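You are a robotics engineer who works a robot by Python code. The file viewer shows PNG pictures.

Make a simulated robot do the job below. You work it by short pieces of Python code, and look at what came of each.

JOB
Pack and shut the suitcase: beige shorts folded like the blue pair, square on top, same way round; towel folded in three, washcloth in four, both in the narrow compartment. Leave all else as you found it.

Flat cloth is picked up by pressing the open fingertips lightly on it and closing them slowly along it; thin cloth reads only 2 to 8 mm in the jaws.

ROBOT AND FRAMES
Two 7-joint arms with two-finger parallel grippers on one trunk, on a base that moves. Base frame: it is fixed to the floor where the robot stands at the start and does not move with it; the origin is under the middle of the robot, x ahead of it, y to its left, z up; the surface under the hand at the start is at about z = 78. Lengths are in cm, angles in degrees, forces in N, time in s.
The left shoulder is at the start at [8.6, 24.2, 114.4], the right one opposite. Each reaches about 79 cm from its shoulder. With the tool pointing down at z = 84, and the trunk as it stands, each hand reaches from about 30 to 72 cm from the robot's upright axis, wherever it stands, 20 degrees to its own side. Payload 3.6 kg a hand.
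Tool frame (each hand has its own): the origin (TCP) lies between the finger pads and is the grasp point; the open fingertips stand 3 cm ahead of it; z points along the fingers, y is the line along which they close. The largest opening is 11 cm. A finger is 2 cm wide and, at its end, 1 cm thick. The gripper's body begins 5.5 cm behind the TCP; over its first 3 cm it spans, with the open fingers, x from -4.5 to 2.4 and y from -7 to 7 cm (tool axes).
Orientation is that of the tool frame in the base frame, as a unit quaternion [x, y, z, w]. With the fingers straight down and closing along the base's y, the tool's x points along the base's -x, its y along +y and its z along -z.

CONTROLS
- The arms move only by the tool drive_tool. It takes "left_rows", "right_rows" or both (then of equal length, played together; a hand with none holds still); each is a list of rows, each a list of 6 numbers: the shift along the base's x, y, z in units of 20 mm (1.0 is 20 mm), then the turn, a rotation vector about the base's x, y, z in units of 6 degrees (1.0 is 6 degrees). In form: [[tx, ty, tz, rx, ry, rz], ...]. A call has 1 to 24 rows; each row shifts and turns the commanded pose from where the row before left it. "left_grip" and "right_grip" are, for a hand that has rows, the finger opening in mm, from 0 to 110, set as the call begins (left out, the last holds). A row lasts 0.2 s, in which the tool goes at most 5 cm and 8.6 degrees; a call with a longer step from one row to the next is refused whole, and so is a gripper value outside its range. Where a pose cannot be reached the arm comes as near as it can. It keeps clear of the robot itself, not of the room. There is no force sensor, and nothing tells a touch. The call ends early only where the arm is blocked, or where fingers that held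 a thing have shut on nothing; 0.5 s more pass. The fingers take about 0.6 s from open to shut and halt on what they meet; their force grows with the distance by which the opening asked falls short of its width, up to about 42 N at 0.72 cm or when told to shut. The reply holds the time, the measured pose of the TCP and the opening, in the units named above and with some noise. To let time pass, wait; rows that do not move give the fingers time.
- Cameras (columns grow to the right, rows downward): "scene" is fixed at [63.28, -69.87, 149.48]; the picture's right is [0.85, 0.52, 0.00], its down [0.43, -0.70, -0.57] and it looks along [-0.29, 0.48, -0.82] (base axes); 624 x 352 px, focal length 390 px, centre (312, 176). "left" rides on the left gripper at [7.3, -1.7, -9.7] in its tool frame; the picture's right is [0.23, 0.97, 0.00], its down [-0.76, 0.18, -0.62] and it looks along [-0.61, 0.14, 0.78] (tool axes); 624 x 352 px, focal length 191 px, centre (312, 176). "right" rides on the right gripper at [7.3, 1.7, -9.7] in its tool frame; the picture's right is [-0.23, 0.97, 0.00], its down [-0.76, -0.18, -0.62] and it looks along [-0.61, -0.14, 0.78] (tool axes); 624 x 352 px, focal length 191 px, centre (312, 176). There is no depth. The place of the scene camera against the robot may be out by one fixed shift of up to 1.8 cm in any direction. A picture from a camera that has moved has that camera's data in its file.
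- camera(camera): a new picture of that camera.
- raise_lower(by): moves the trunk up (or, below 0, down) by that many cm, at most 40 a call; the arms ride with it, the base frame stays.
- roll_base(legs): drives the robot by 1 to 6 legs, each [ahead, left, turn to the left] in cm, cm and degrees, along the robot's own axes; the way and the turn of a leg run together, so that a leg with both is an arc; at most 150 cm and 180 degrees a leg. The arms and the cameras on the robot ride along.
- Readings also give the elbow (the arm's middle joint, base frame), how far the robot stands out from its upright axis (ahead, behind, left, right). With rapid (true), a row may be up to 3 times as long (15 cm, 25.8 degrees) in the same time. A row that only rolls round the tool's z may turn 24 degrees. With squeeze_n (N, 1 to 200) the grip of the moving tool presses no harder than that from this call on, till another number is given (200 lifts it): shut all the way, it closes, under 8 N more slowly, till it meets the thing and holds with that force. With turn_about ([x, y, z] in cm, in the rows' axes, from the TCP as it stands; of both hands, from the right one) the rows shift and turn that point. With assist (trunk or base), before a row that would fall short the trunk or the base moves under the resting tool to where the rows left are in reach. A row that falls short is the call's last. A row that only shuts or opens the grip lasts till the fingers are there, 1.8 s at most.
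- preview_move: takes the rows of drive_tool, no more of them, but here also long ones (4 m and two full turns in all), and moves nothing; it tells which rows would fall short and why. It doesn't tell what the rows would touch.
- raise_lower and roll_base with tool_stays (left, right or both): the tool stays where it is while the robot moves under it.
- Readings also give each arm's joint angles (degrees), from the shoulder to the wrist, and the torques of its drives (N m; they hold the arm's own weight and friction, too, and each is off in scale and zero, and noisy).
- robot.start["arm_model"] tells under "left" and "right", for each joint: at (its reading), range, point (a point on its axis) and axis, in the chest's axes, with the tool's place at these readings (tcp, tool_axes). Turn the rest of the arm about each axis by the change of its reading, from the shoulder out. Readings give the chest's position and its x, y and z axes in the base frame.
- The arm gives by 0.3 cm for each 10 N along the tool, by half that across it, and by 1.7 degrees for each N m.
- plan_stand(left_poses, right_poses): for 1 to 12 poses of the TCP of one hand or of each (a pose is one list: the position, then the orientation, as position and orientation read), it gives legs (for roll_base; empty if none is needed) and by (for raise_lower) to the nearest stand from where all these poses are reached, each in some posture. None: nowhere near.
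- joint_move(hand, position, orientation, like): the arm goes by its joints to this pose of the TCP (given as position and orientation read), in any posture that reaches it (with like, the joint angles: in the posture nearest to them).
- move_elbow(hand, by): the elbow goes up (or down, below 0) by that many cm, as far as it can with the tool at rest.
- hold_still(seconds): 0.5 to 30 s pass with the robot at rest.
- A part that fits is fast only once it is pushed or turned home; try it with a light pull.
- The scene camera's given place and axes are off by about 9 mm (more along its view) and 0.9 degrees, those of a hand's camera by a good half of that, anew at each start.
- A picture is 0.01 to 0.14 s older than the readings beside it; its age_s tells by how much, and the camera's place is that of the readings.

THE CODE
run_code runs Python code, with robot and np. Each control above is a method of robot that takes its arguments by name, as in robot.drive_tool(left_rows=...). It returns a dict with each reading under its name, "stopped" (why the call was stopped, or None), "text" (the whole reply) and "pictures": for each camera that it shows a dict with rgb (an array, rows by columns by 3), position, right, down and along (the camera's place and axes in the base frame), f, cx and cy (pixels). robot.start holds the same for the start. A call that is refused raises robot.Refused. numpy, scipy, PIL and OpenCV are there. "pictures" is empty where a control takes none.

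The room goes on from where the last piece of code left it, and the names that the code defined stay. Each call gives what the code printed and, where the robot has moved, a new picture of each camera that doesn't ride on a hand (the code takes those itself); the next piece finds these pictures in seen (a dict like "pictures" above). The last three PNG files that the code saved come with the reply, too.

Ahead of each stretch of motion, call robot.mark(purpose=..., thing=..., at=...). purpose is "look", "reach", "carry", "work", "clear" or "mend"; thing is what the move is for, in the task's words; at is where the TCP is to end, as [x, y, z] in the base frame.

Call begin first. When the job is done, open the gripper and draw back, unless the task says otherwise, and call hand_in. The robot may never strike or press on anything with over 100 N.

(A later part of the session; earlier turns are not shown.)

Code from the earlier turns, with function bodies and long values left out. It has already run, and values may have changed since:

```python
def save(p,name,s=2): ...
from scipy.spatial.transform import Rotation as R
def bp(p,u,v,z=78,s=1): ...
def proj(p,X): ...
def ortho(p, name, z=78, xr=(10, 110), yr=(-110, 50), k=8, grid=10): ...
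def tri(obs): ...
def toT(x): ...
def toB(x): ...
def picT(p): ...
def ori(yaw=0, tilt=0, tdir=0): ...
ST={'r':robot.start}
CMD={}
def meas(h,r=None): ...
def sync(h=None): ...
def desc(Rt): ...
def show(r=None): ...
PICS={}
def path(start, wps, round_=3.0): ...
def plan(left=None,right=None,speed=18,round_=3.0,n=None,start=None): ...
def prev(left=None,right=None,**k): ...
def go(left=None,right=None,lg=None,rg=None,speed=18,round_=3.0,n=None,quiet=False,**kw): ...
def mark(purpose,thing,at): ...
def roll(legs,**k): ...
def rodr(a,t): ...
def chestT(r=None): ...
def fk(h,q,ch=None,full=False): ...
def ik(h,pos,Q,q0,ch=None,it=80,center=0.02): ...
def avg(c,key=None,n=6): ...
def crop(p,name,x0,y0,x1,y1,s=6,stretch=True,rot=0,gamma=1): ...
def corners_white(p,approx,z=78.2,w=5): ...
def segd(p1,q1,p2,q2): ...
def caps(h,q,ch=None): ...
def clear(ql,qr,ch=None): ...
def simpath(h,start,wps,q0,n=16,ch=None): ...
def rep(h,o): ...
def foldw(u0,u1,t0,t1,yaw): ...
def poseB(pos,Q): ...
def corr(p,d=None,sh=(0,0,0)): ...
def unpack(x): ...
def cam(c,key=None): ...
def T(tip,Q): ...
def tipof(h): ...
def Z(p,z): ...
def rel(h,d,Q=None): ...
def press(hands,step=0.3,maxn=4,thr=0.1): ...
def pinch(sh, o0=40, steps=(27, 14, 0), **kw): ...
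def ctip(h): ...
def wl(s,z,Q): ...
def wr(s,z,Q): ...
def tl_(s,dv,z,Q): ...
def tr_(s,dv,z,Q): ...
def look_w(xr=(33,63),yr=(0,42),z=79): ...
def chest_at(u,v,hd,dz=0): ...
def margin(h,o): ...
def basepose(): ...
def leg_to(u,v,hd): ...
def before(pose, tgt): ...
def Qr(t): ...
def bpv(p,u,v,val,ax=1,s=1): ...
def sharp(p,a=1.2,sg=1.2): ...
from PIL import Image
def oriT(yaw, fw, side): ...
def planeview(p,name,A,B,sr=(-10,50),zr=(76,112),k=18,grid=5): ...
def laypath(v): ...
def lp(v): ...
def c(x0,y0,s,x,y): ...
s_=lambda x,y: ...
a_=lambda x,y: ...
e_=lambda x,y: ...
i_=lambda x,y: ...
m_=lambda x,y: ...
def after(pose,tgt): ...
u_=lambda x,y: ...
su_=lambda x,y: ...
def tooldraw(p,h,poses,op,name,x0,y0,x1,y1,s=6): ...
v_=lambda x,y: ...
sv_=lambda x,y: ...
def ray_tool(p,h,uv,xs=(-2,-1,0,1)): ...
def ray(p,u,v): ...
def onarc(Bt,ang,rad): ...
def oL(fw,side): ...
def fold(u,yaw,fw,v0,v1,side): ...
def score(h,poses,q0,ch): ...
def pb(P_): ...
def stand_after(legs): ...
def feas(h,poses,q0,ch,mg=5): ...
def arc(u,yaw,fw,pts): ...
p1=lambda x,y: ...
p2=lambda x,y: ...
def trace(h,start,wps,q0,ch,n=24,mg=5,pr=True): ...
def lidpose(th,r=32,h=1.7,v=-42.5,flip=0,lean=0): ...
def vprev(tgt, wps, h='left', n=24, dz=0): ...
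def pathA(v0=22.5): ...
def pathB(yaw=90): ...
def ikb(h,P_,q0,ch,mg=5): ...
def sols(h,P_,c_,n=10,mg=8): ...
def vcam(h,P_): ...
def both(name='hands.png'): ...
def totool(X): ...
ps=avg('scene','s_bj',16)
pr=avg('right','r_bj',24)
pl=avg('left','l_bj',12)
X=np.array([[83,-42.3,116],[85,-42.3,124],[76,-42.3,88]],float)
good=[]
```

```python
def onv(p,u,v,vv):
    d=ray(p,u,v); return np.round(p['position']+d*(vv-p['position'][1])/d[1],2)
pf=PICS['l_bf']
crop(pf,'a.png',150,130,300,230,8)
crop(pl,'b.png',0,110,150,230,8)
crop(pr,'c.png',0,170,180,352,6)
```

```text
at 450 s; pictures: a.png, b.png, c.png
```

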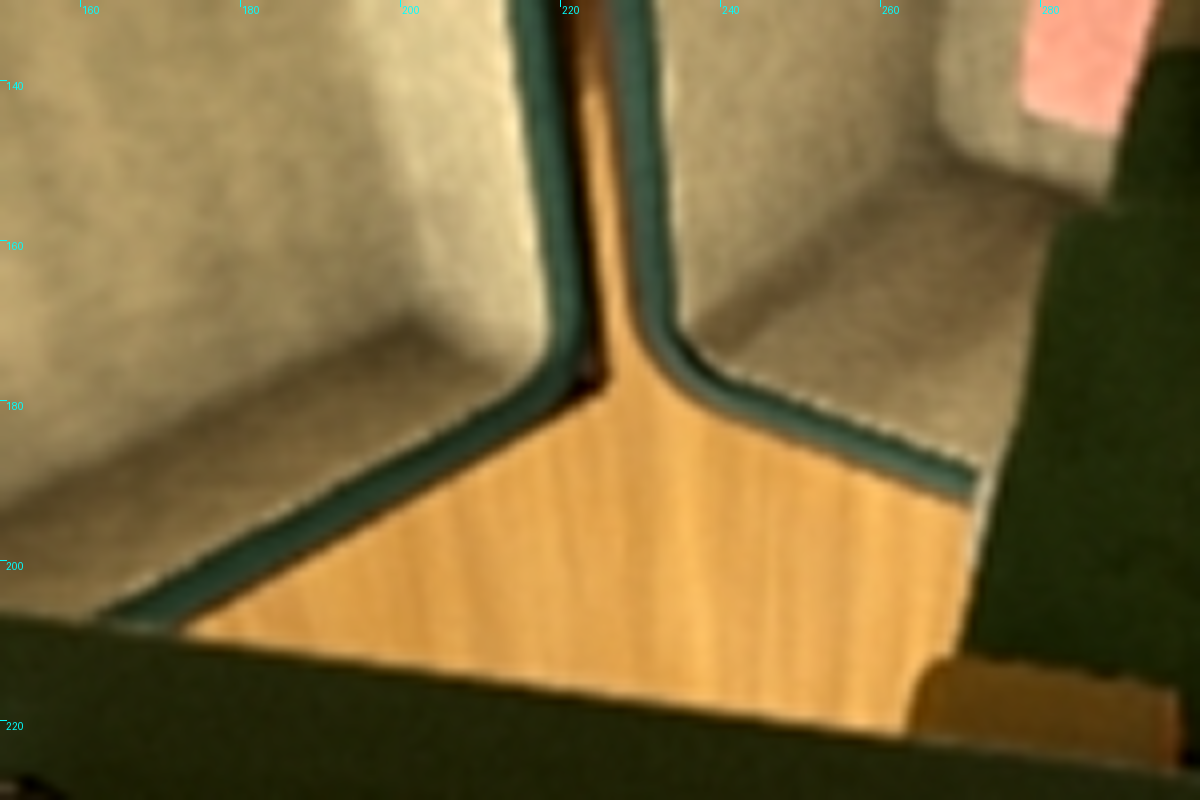

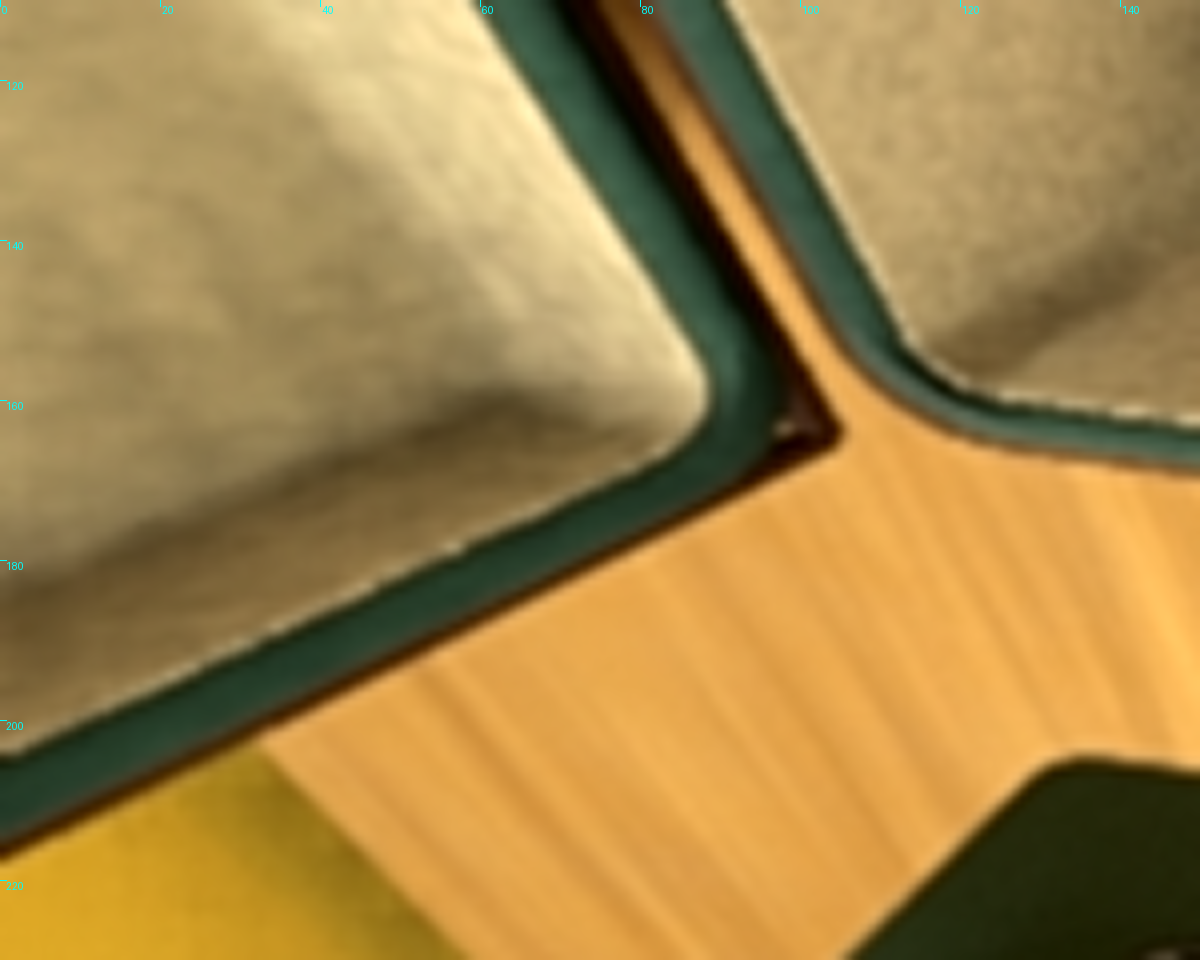

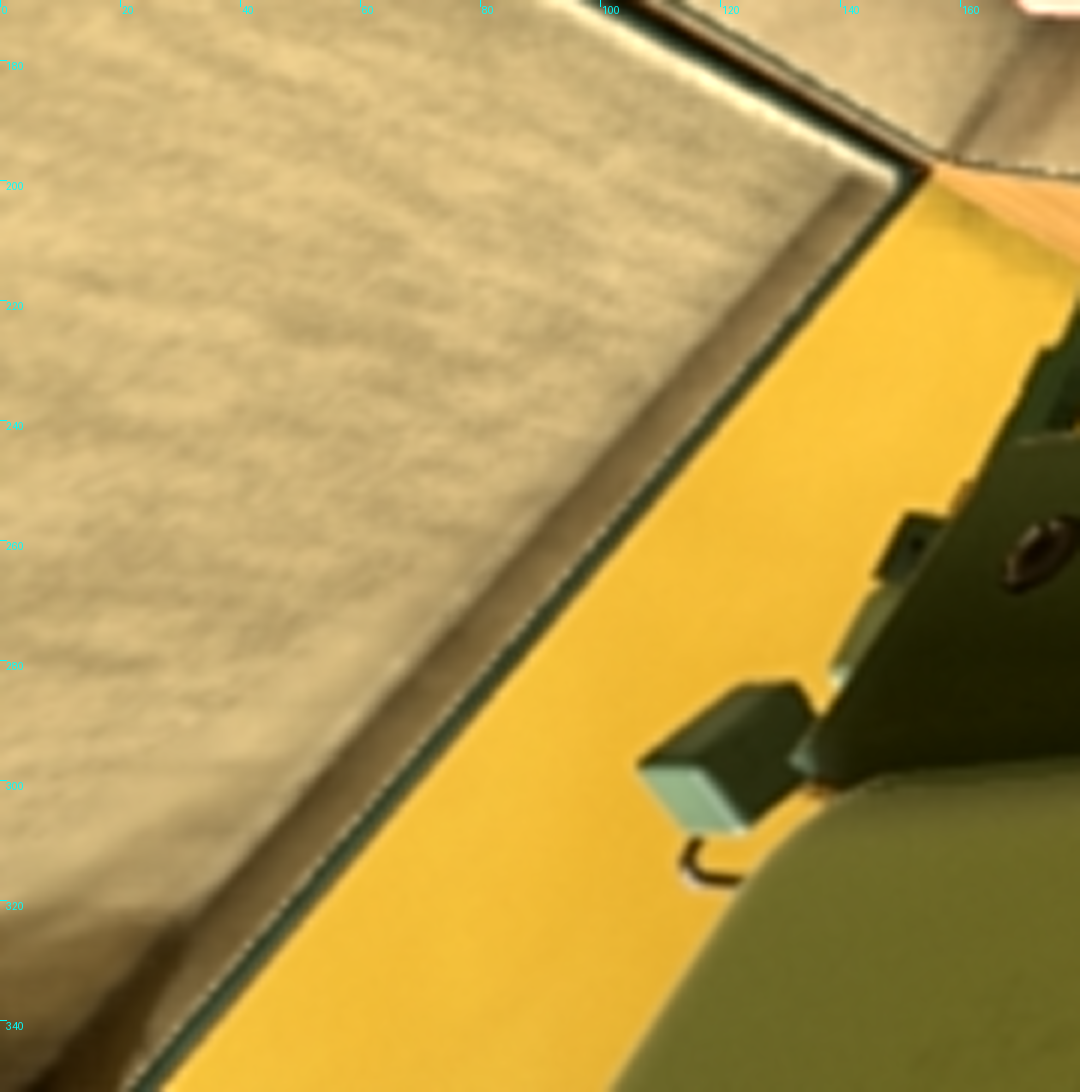

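```python
print('piping corner',tri([(pf,226,178),(pl,105.5,164),(pr,155,198.3)]))
print('inner panel corner',tri([(pf,202,169.5),(pl,63,159),(pr,141,199)]))
print('inner rim corner',tri([(pf,217.5,175),(pl,87.5,161.5),(pr,149.5,199.5)]))
print('base rim corner',tri([(pf,235.5,175.5),(pl,114.5,156.5),(pr,157.5,195.7)]))
for vv in (-42,-42.6):
    print(vv,'rim outer',onv(pf,172,208,vv),onv(pl,0,217,vv),onv(pr,155,198.3,vv),onv(pr,91,273,vv),onv(pr,26.5,352,vv))
    print(vv,'rim inner',onv(pf,162,206.5,vv-0.7),onv(pl,2,204,vv-0.7),onv(pr,20,352,vv-0.7))
    print(vv,'panel',onv(pf,150,193,vv-0.7),onv(pl,0,184,vv-0.7),onv(pr,141,199,vv-0.7),onv(pr,31,322,vv-0.7))
print('base left rim',onv(pl,150,169,-42.3),onv(pl,400,199,-42.3))
```

```text
piping corner (array([ 75.04, -42.1 ,  87.8 ]), [array([-0.6, -1.2]), array([-2.4, -0.8]), array([1.5, 0.5])])
inner panel corner (array([ 77.98, -42.89,  88.81]), [array([-1.5, -1. ]), array([-2.3, -1.3]), array([1.8, 0.4])])
inner rim corner (array([ 75.73, -42.87,  88.63]), [array([-1.1, -1.1]), array([-1.1, -0.8]), array([1.2, 0.4])])
base rim corner (array([ 73.96, -42.96,  87.33]), [array([-1.1, -2.6]), array([-0.7,  0. ]), array([1.5, 0.8])])
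-42 rim outer [ 76.44 -42.    94.83] [ 76.47 -42.    95.83] [ 75.62 -42.    87.71] [ 79.6  -42.   107.79] [ 81.86 -42.   122.23]
-42 rim inner [ 76.8  -42.7   95.49] [ 76.69 -42.7   95.08] [ 82.36 -42.7  122.16]
-42 panel [ 79.27 -42.7   94.64] [ 78.92 -42.7   93.11] [ 78.73 -42.7   88.72] [ 84.4  -42.7  117.73]
-42.6 rim outer [ 75.95 -42.6   95.15] [ 75.71 -42.6   96.18] [ 75.07 -42.6   87.9 ] [ 79.   -42.6  107.75] [ 81.23 -42.6  122.02]
-42.6 rim inner [ 76.28 -43.3   95.8 ] [ 75.89 -43.3   95.47] [ 81.72 -43.3  121.94]
-42.6 panel [ 78.66 -43.3   94.98] [ 78.05 -43.3   93.57] [ 78.13 -43.3   88.91] [ 83.74 -43.3  117.57]
base left rim [ 70.07 -42.3   87.74] [ 36.72 -42.3   85.67]
at 450 s; pictures: none, as the robot has not moved
```

```python
print('table back edge',bp(pl,32,203,78.1),bp(pl,60,230,78.1))
print(ST['r']['text'][:1500])
H=np.array([75.1,0,87.6]); ch=chestT(); qL=np.array(ST['r']['left_joint angles'])
def lidW(r,lean=0,v=-40.8,th0=100.5,th1=2.5): return [lidpose(t,r=r,h=1.65,v=v,flip=1,lean=lean) for t in np.linspace(th0,th1,15)]
for r_ in (32,28):
    G=lidpose(100.5,r=r_,h=1.65,v=-40.8,flip=1); P0=(G[0]+[0,8,0],G[1])
    mid=(np.array([66,-36,107.]),R.from_rotvec(0.55*(G[1]*CMD['left'][1].inv()).as_rotvec())*CMD['left'][1])
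    A=[mid,P0]
    print(r_,G[0].round(1)); prev(left=A+[G]); prev(left=A+lidW(r_),round_=0.5)
    q,w,qs=trace('left',CMD['left'],A+[G],qL,ch,n=8)
    q,w,qs=trace('left',G,lidW(r_)[1:],q,ch,n=10); print(fk('left',q,ch,True)[2].round(0))
```

```text
table back edge [105.02 -18.35  78.1 ] [104.73  -8.9   78.1 ]
time: 449.7
left_position: [32.46, -67.11, 97.15]
left_orientation: [-0.578, 0.816, 0.0, -0.001]
left_opening: 6.76
left_joint angles: [104.2, -2.4, -95.1, 90.4, -117.0, 102.0, -16.5]
left_joint torques: [15.41, 0.33, 6.63, -0.94, 0.19, 0.03, -0.11]
left_elbow: [46.4, -41.8, 118.59]
right_position: [0.07, -87.9, 97.93]
right_orientation: [-0.667, 0.721, 0.028, 0.188]
right_opening: 5.54
right_joint angles: [79.9, 121.3, -80.4, 129.7, -90.1, 86.9, 40.2]
right_joint torques: [0.41, 4.14, 6.78, -0.36, 0.32, 0.1, -0.02]
right_elbow: [-29.2, -79.61, 121.5]
left joints allow a turn about the tool's z of: [160.0, -210.0]
trunk travel left (down, up): [-28.0, 48.3]
robot x, y, heading: [3.13, -37.74, -32.3]
stands out: [46.0, 29.0, 30.0, 58.0]
chest position: [7.92, -41.14, 116.69]
chest axes: [[0.8342, -0.5259, -0.1662], [0.5333, 0.8459, 0.0002], [0.1404, -0.0888, 0.9861]]
32 [ 82.6 -40.8 118.8]
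every row is in reach
every row is in reach
[ 53. -53.  97.] yaw 90.0 tilt 0.0 dir 90 [ 104.   -3.  -95.   90. -117.  102.  -16.] 0.0
[ 57. -48. 100.] yaw 91.4 tilt 14.8 dir -95 [ 101.   16.  -87.  104. -118.   93.  -16.] 0.0
[ 61. -43. 103.] yaw 92.8 tilt 29.7 dir -94 [  95.   33.  -78.  111. -113.   83.  -21.] 0.0
[ 65. -38. 106.] yaw 94.3 tilt 44.5 dir -93 [  87.   46.  -68.  111. -101.   74.  -32.] 0.0
[ 70. -35. 110.] yaw 96.0 tilt 59.3 dir -92 [ 80.  48. -57. 101. -87.  70. -47.] 0.0
[ 76. -34. 114.] yaw 97.9 tilt 74.1 dir -91 [ 77.  43. -48.  85. -76.  71. -61.] 0.0
[ 82. -33. 118.] yaw 100.3 tilt 88.9 dir -90 [ 78.  34. -41.  66. -68.  75. -74.] 0.0
[ 83. -41. 119.] yaw 100.5 tilt 90.0 dir -90 [ 82.  24. -43.  60. -70.  69. -72.] 0.0
[ 83. -41. 119.] yaw 100.5 tilt 90.0 dir -90 [ 82.  24. -43.  60. -70.  69. -72.] 0.0
[ 77. -41. 120.] yaw 89.6 tilt 90.0 dir -90 [ 75.  31. -41.  82. -73.  59. -67.] 0.0
[ 70. -41. 119.] yaw 78.7 tilt 90.0 dir -90 [ 69.  37. -40. 100. -77.  50. -64.] 0.0
[ 65. -41. 118.] yaw 67.8 tilt 90.0 dir -90 [ 63.  41. -40. 115. -83.  42. -63.] 0.0
[ 59. -41. 115.] yaw 56.9 tilt 90.0 dir -90 [ 58.  45. -42. 127. -92.  35. -62.] 0.0
[ 54. -41. 112.] yaw 46.1 tilt 90.0 dir -90 [  50.   48.  -45.  137. -105.   29.  -62.] 0.0
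[ 50. -41. 107.] yaw 35.2 tilt 90.0 dir -90 [  45.   50.  -54.  139. -108.   20.  -75.] 1.35
[ 47. -41. 102.] yaw 24.3 tilt 90.0 dir -90 [  41.   52.  -65.  139. -116.    9.  -84.] 1.56
[ 44. -41.  97.] yaw 13.4 tilt 90.0 dir -90 [  30.   51.  -67.  138. -128.    5.  -94.] 0.0
[ 43. -41.  91.] yaw 2.5 tilt 90.0 dir -90 [  33.   50.  -80.  129. -136.   -8.  -97.] 0.0
[[ 27. -20. 116.]
 [ 28. -13. 116.]
 [ 32.  -7. 111.]
 [ 42.   7.  96.]
 [ 44.  -2.  93.]
 [ 43. -22.  91.]
 [ 43. -27.  91.]]
28 [ 81.8 -40.8 114.8]
every row is in reach
every row is in reach
[ 53. -53.  97.] yaw 90.0 tilt 0.0 dir 90 [ 104.   -3.  -95.   90. -117.  102.  -16.] 0.0
[ 57. -48. 100.] yaw 91.4 tilt 14.8 dir -95 [ 101.   16.  -87.  104. -118.   93.  -16.] 0.0
[ 61. -43. 103.] yaw 92.8 tilt 29.7 dir -94 [  95.   33.  -78.  111. -113.   83.  -21.] 0.0
[ 65. -38. 106.] yaw 94.3 tilt 44.5 dir -93 [  87.   46.  -68.  111. -101.   74.  -32.] 0.0
[ 70. -35. 109.] yaw 96.0 tilt 59.3 dir -92 [ 79.  49. -57. 101. -87.  69. -47.] 0.0
[ 76. -34. 112.] yaw 97.9 tilt 74.1 dir -91 [ 74.  44. -48.  86. -75.  69. -62.] 0.0
[ 81. -33. 114.] yaw 100.3 tilt 88.9 dir -90 [ 73.  35. -41.  69. -67.  73. -76.] 0.0
[ 82. -41. 115.] yaw 100.5 tilt 90.0 dir -90 [ 76.  26. -43.  63. -69.  67. -75.] 0.0
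[ 82. -41. 115.] yaw 100.5 tilt 90.0 dir -90 [ 76.  26. -43.  63. -69.  67. -75.] 0.0
[ 77. -41. 116.] yaw 89.6 tilt 90.0 dir -90 [ 70.  31. -41.  82. -71.  58. -72.] 0.0
[ 71. -41. 115.] yaw 78.7 tilt 90.0 dir -90 [ 64.  36. -40.  98. -75.  50. -71.] 0.0
[ 66. -41. 114.] yaw 67.8 tilt 90.0 dir -90 [ 59.  40. -40. 111. -79.  43. -73.] 0.0
[ 61. -41. 112.] yaw 56.9 tilt 90.0 dir -90 [ 53.  43. -41. 122. -85.  36. -75.] 0.0
[ 57. -41. 109.] yaw 46.1 tilt 90.0 dir -90 [ 46.  46. -44. 130. -92.  30. -81.] 0.0
[ 53. -41. 105.] yaw 35.2 tilt 90.0 dir -90 [ 39.  48. -48. 134. -98.  23. -90.] 0.0
[ 50. -41. 101.] yaw 24.3 tilt 90.0 dir -90 [  33.   49.  -53.  135.  -96.   17. -109.] 0.0
[ 48. -41.  96.] yaw 13.4 tilt 90.0 dir -90 [  52.   54.  -86.  131. -113.   -8.  -93.] 0.0
[ 47. -41.  90.] yaw 2.5 tilt 90.0 dir -90 [  50.   51.  -92.  124. -122.  -17.  -97.] 0.0
[[ 27. -20. 116.]
 [ 28. -13. 116.]
 [ 34.  -7. 112.]
 [ 47.   6. 100.]
 [ 48.  -3.  95.]
 [ 47. -22.  90.]
 [ 47. -27.  90.]]
at 450 s; pictures: scene
```

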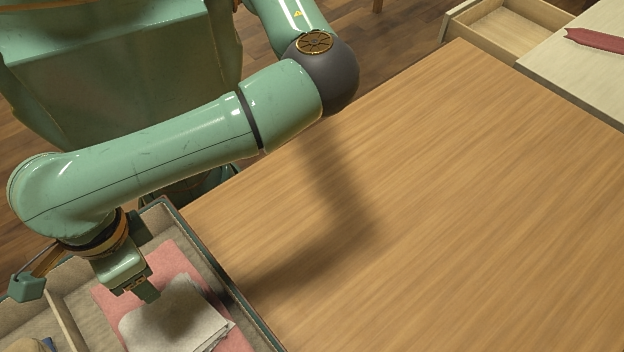

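```python
RR=28.5
G=lidpose(100.5,r=RR,h=1.65,v=-40.8,flip=1); P0=(G[0]+[0,6,0],G[1])
mid=(np.array([67,-36,106.5]),R.from_rotvec(0.58*(G[1]*CMD['left'][1].inv()).as_rotvec())*CMD['left'][1])
mark('reach','suitcase lid',G[0])
go(left=[mid,P0],lg=66,speed=22,round_=6)
pl=avg('left','l_bk',6); pr=avg('right','r_bk',6); both()
```

```text
t 452.8 stopped None base [ 15.43 -34.58] -13.0 chest [ 21.08 -36.19 116.67]
  left [ 81.98 -34.72 115.33] yaw 100.4 tilt 89.9 dir -90 open 6.76 J [75.5, 33.1, -42.1, 65.2, -65.8, 72.8, -77.2] elb [ 56.85  -3.83 107.31]
  right [ 29.1  -82.92  97.95] yaw 104.8 tilt 21.9 dir 71 open 5.54 J [79.9, 121.3, -80.4, 129.7, -90.1, 86.9, 40.2] elb [ -1.25 -84.79 121.5 ]
at 453 s; pictures: scene, hands.png
```

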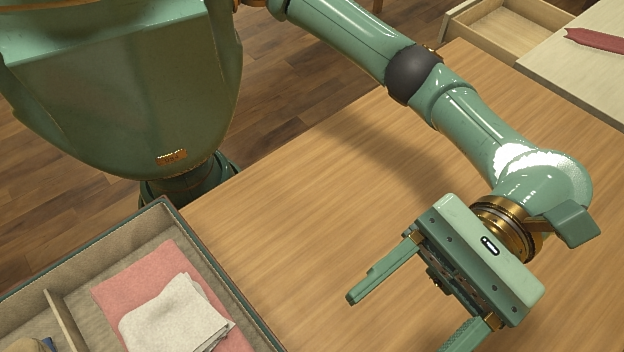

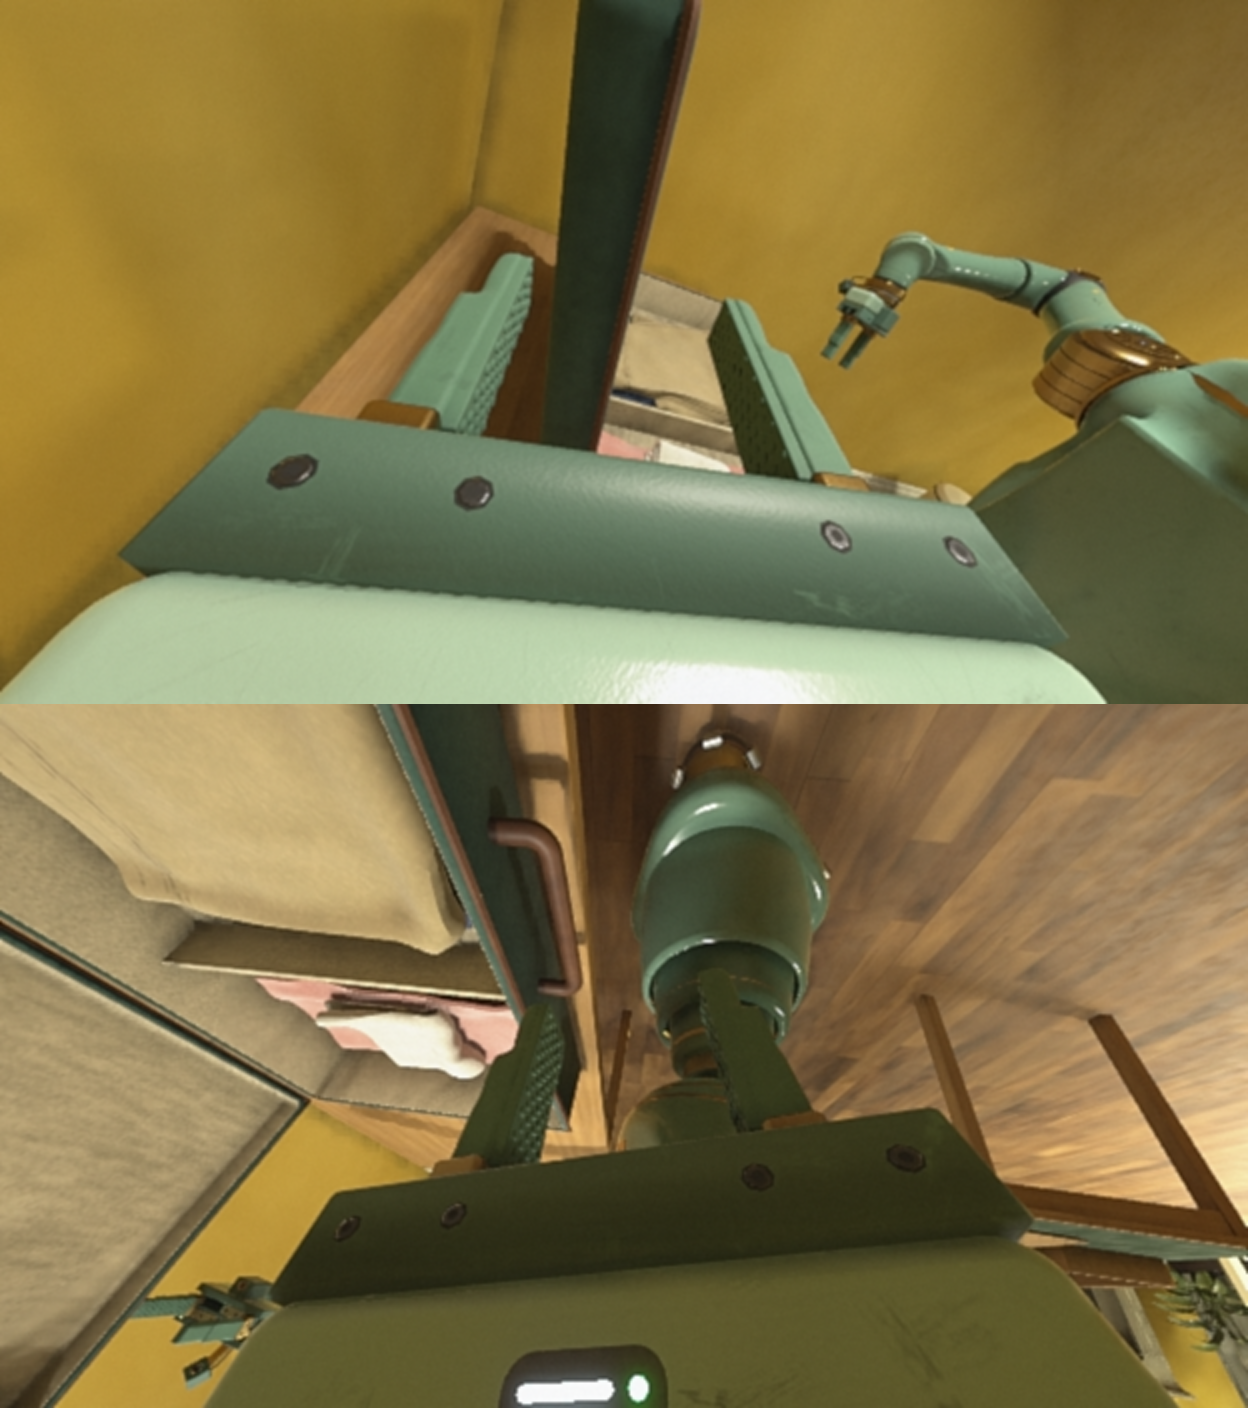

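```python
pl=avg('left','l_bk',12); ps=avg('scene','s_bk',8)
crop(pl,'a.png',250,0,400,245,5,gamma=0.7)
crop(ps,'b.png',0,215,280,352,5)
for uv in [(289,2),(283,65),(278,125),(274,180),(272,220),(349,10),(337,70),(322,125),(311,170),(299,224)]:
    print(uv,onv(pl,*uv,-42.1),onv(pl,*uv,-42.6))
```

```text
(289, 2) [ 86.38 -42.1  122.1 ] [ 86.43 -42.6  122.12]
(283, 65) [ 85.66 -42.1  118.63] [ 85.69 -42.6  118.54]
(278, 125) [ 84.62 -42.1  113.95] [ 84.61 -42.6  113.71]
(274, 180) [ 83.14 -42.1  107.57] [ 83.09 -42.6  107.14]
(272, 220) [ 81.42 -42.1  100.72] [ 81.32 -42.6  100.07]
(349, 10) [ 82.71 -42.1  123.27] [ 82.64 -42.6  123.32]
(337, 70) [ 81.8  -42.1  119.93] [ 81.72 -42.6  119.87]
(322, 125) [ 80.98 -42.1  115.51] [ 80.87 -42.6  115.32]
(311, 170) [ 79.91 -42.1  110.47] [ 79.76 -42.6  110.12]
(299, 224) [ 77.79 -42.1  101.33] [ 77.58 -42.6  100.71]
at 453 s; pictures: a.png, b.png
```

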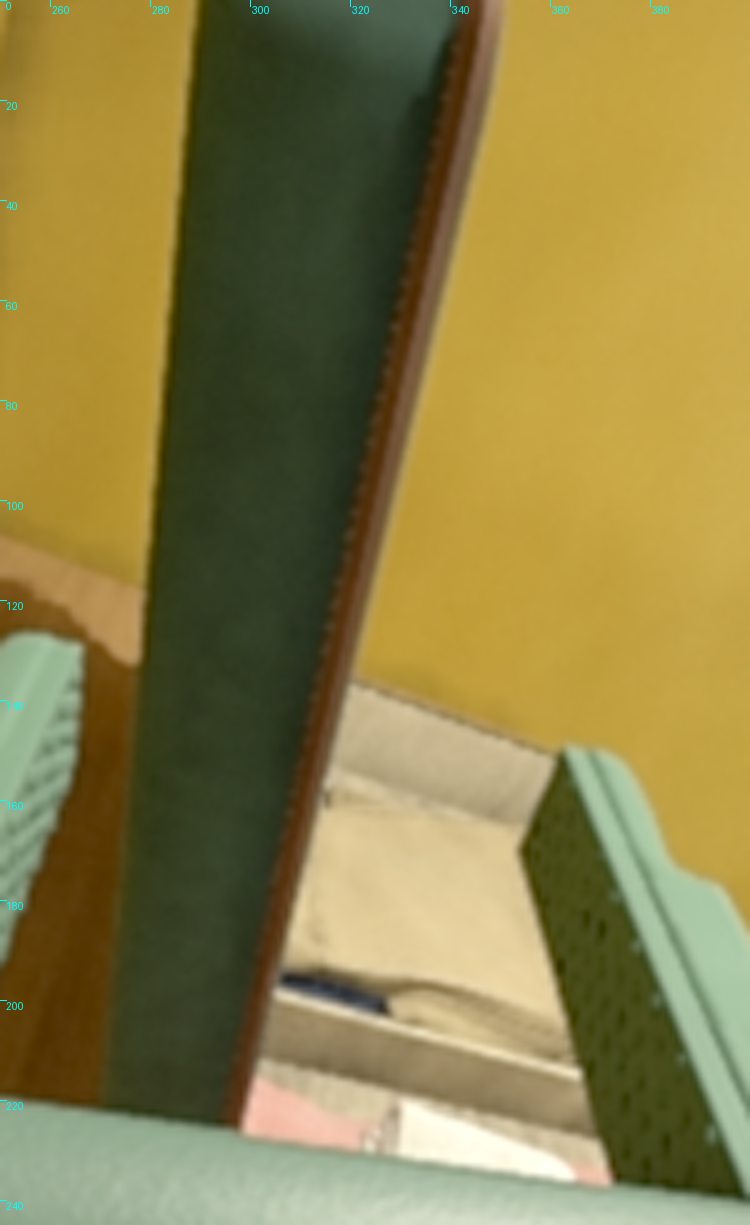

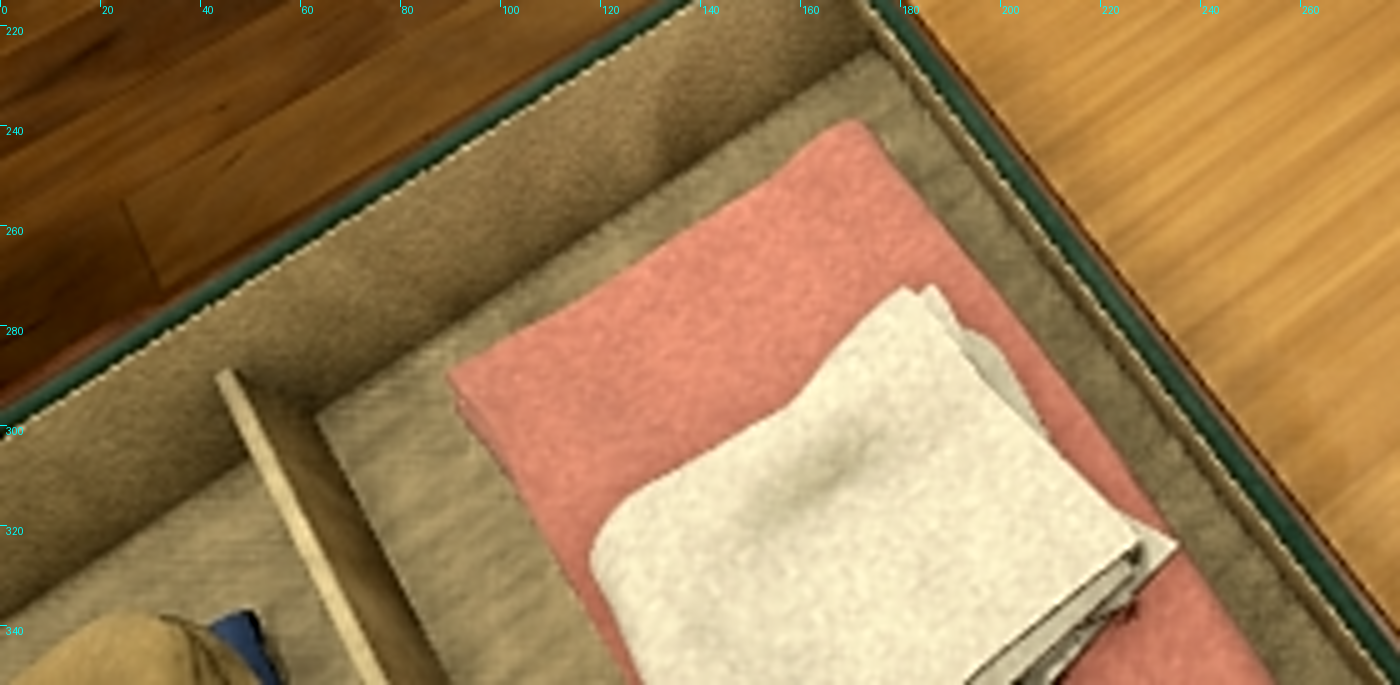

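```python
a=ps['rgb']; 
def rimline(p,pts,z):
    return [bp(p,*uv,z).round(2) for uv in pts]
ortho(ps,'a.png',z=87.3,xr=(33,72),yr=(-52,-36),k=25,grid=2)
ortho(PICS['l_bj'],'b.png',z=87.3,xr=(33,80),yr=(-52,-36),k=22,grid=2)
ortho(PICS['r_bk'],'c.png',z=87.3,xr=(33,80),yr=(-52,-36),k=22,grid=2)
I=[Image.open(n) for n in('a.png','b.png','c.png')]
Wd=sum(i.width for i in I); M=Image.new('RGB',(Wd,max(i.height for i in I))); x=0
for i in I: M.paste(i,(x,0)); x+=i.width
M.save('m.png')
import os
for n in('a.png','b.png','c.png'): os.remove(n)
```

```text
at 453 s; pictures: m.png
```

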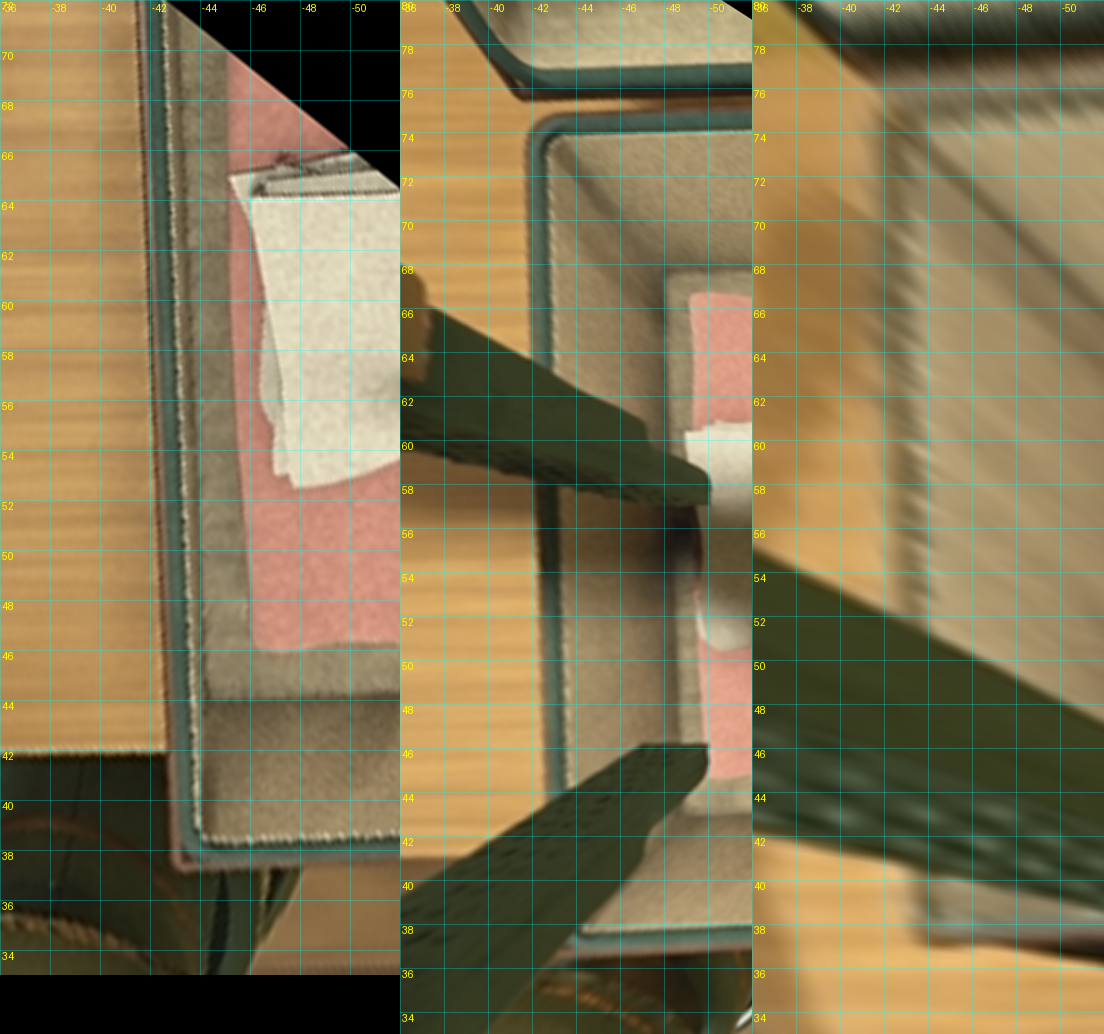

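```python
H0=np.array([74.9,-41.65,87.5]); RS=R.from_euler('z',2.1,degrees=True)
def lidp(th,r=28.5,h=1.85,out=1.2):
    t=np.radians(th); d=np.array([-np.cos(t),0,np.sin(t)]); n=np.array([np.sin(t),0,np.cos(t)])
    z=np.array([0,-1,0.]); y=-n; x=np.cross(y,z)
    return (H0+RS.apply(r*d+h*n+np.array([0,out,0])), RS*R.from_matrix(np.stack([x,y,z],1)))
G=lidp(102.6); print(G[0])
arc=[lidp(t) for t in np.linspace(102.6,3,21)]
prev(left=arc,round_=0.3)
go(left=[lidp(102.6,out=4.5),G],speed=10,round_=1.5,quiet=True)
pm=cam('left','l_bl')
go(left=rel('left',[0,0,0]),lg=0,n=1,squeeze_n=10)
print(ST['r']['left_joint torques'])
pl=avg('left','l_bm',4)
a=crop(pm,None,200,0,420,245,3); b=crop(pl,None,200,0,420,245,3)
Image.fromarray(np.hstack([np.array(a),np.array(b)])).save('l.png')
```

```text
[ 82.87 -40.16 114.91]
every row is in reach
t 456.1 stopped None base [ 15.43 -34.58] -13.0 chest [ 21.09 -36.21 116.67]
  left [ 82.94 -40.12 114.94] yaw 104.9 tilt 90.0 dir -88 open 3.98 J [77.0, 26.4, -43.8, 62.3, -67.5, 65.5, -72.1] elb [ 57.78  -7.4  107.2 ]
  right [ 29.12 -82.95  97.93] yaw 104.8 tilt 21.9 dir 71 open 5.54 J [79.9, 121.3, -80.4, 129.7, -90.1, 86.9, 40.2] elb [ -1.25 -84.79 121.5 ]
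[17.44, 0.75, 4.37, 3.6, 0.74, 0.28, -0.15]
at 456 s; pictures: scene, l.png
```

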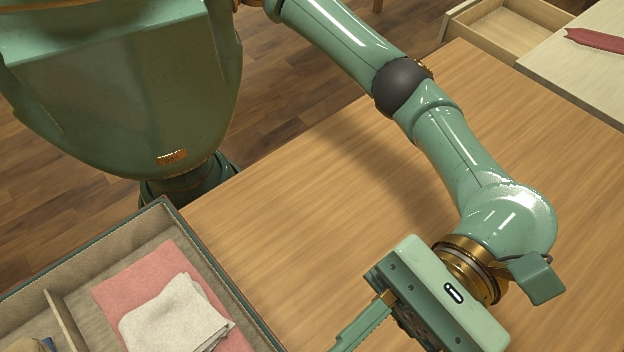

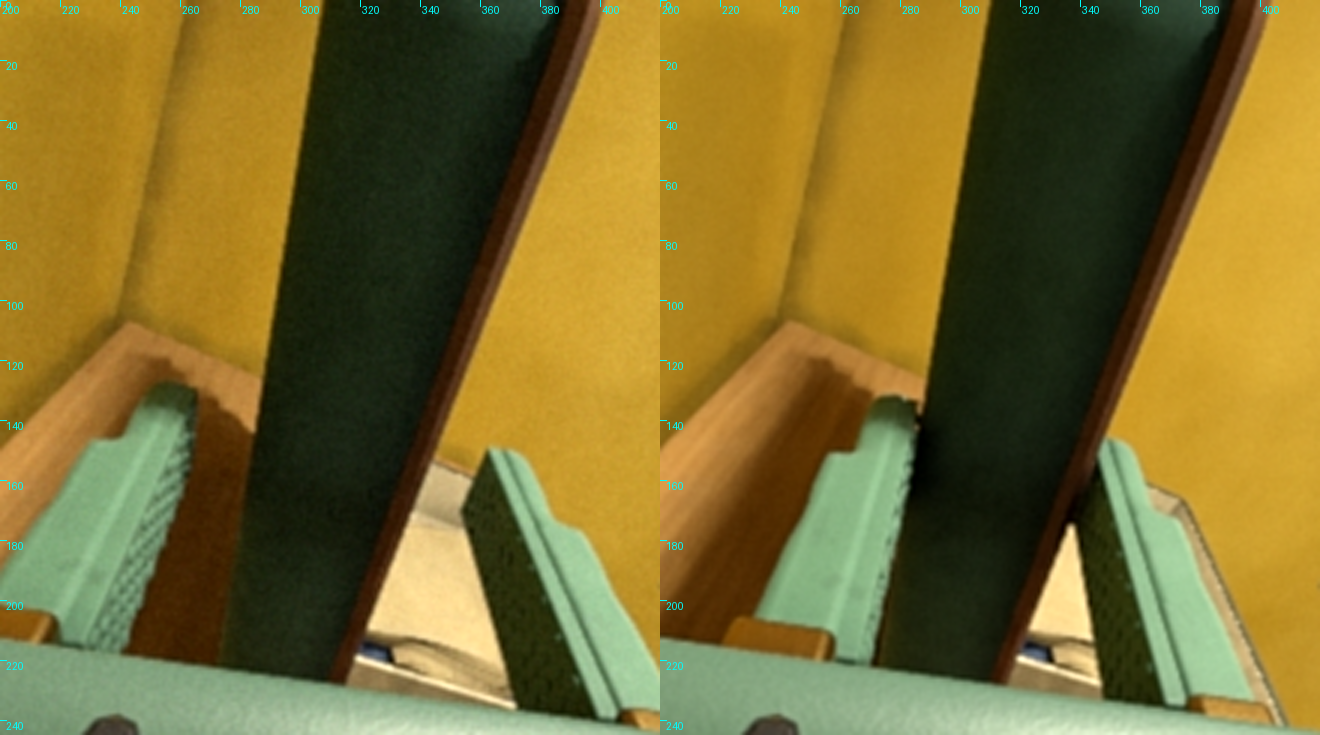

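```python
mark('work','suitcase lid',lidp(3)[0])
go(left=[lidp(t) for t in np.linspace(102.6,55,11)[1:]],speed=12,round_=0.3)
print(ST['r']['left_joint torques'])
pl=avg('left','l_bn',4); pr=avg('right','r_bn',4); both()
```

```text
t 459.2 stopped None base [ 15.43 -34.58] -13.0 chest [ 21.04 -36.23 116.69]
  left [ 60.04 -40.98 111.81] yaw 57.1 tilt 90.0 dir -87 open 4.0 J [55.0, 46.9, -46.5, 126.4, -91.7, 28.2, -66.1] elb [ 50.39   3.78 101.81]
  right [ 29.11 -82.97  97.93] yaw 104.8 tilt 21.9 dir 71 open 5.54 J [79.9, 121.3, -80.4, 129.7, -90.1, 87.0, 40.2] elb [ -1.25 -84.79 121.5 ]
[12.25, 2.66, 5.78, 2.39, 0.64, -0.64, 0.24]
at 459 s; pictures: scene, hands.png
```

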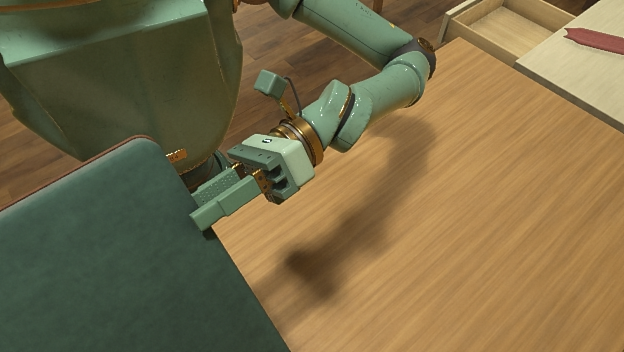

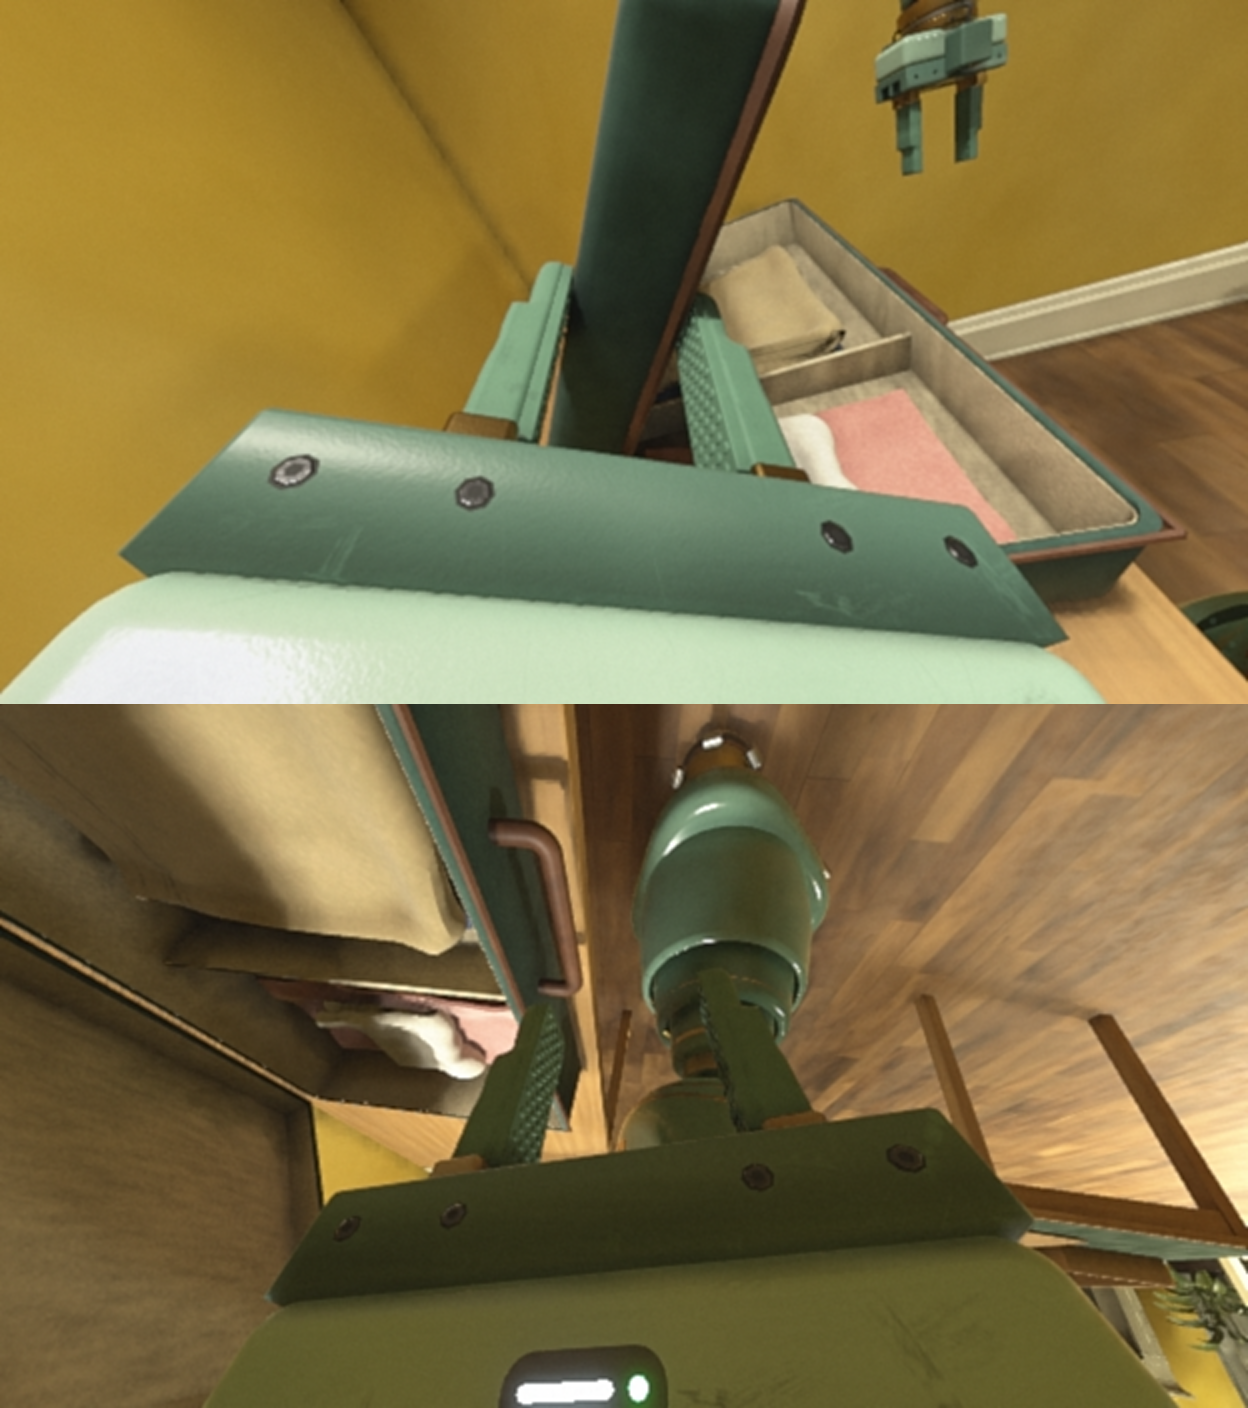

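```python
pl=avg('left','l_bn',12)
crop(pl,'l.png',345,95,500,260,7,gamma=0.8)
prev(left=[lidp(t) for t in np.linspace(55,3,12)[1:]],round_=0.3)
E=lidp(3); print(E[0])
prev(left=[lidp(t) for t in np.linspace(55,3,12)[1:]]+[(E[0]+RS.apply([0,3.5,0]),E[1])],round_=0.3)
```

```text
every row is in reach
[ 46.51 -41.49  90.84]
every row is in reach
at 459 s; pictures: scene, l.png
```

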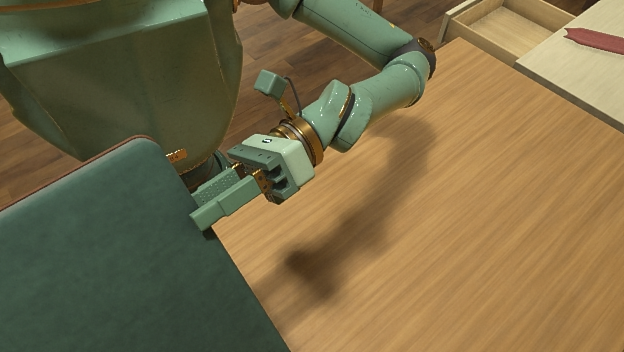

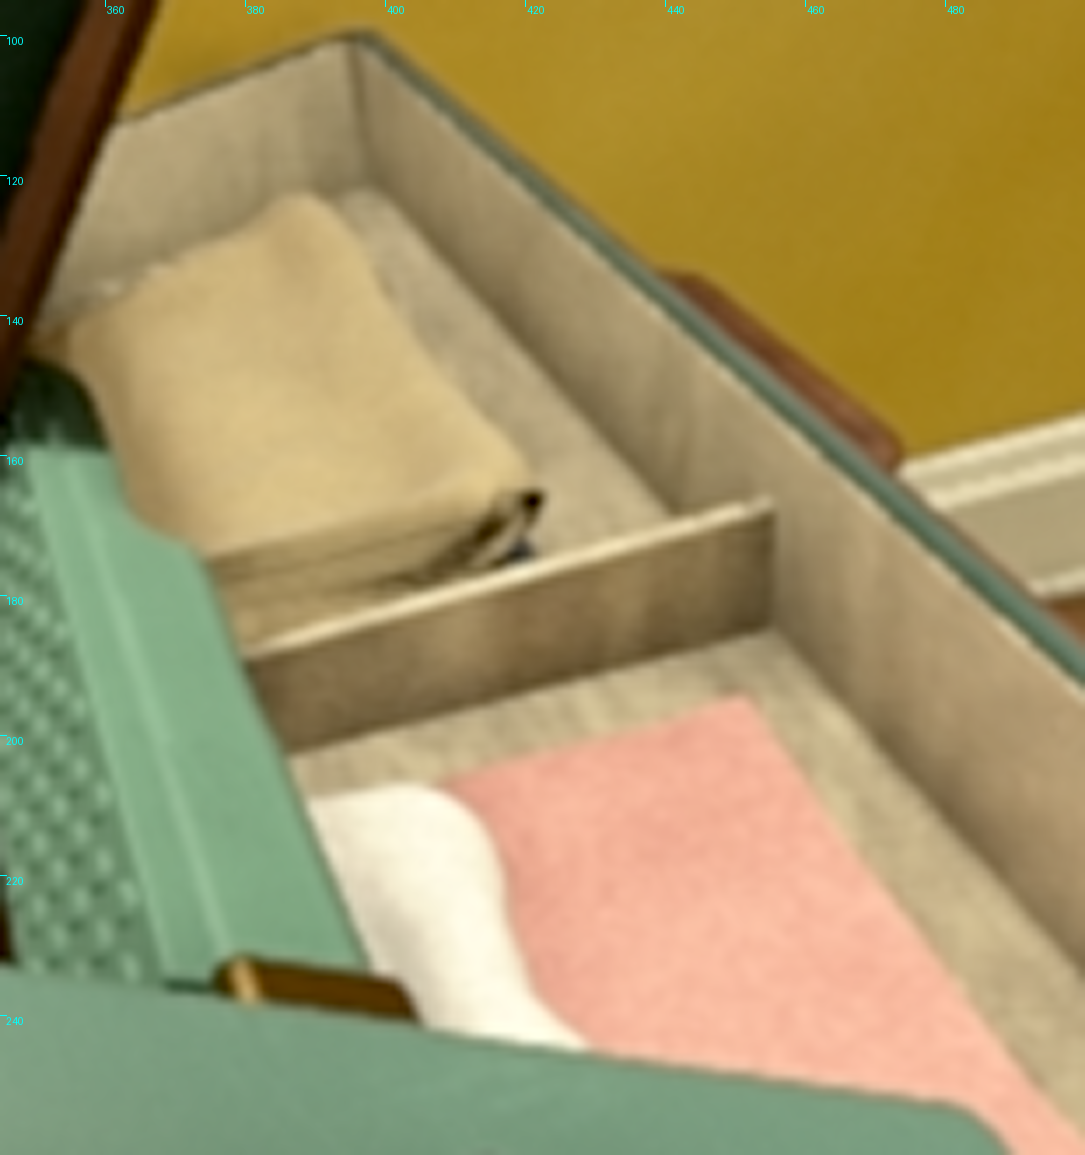

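```python
go(left=[lidp(t) for t in np.linspace(55,4,12)[1:]],speed=11,round_=0.3)
print(ST['r']['left_joint torques'])
pl=avg('left','l_bo',8); pr=avg('right','r_bo',4); both()
crop(pl,'l.png',240,0,460,245,5,gamma=0.7)
```

```text
t 462.7 stopped None base [ 15.43 -34.58] -13.0 chest [ 21.11 -36.16 116.67]
  left [ 46.68 -41.32  91.2 ] yaw 5.6 tilt 90.3 dir -88 open 4.0 J [36.3, 49.7, -78.0, 127.0, -132.2, -7.8, -94.8] elb [43.58  5.95 96.7 ]
  right [ 29.15 -82.91  97.97] yaw 104.9 tilt 21.9 dir 71 open 5.54 J [79.9, 121.3, -80.4, 129.7, -90.1, 86.9, 40.2] elb [ -1.25 -84.79 121.5 ]
[6.4, 0.23, 3.32, 8.16, 0.2, -1.04, 0.18]
at 463 s; pictures: scene, hands.png, l.png
```

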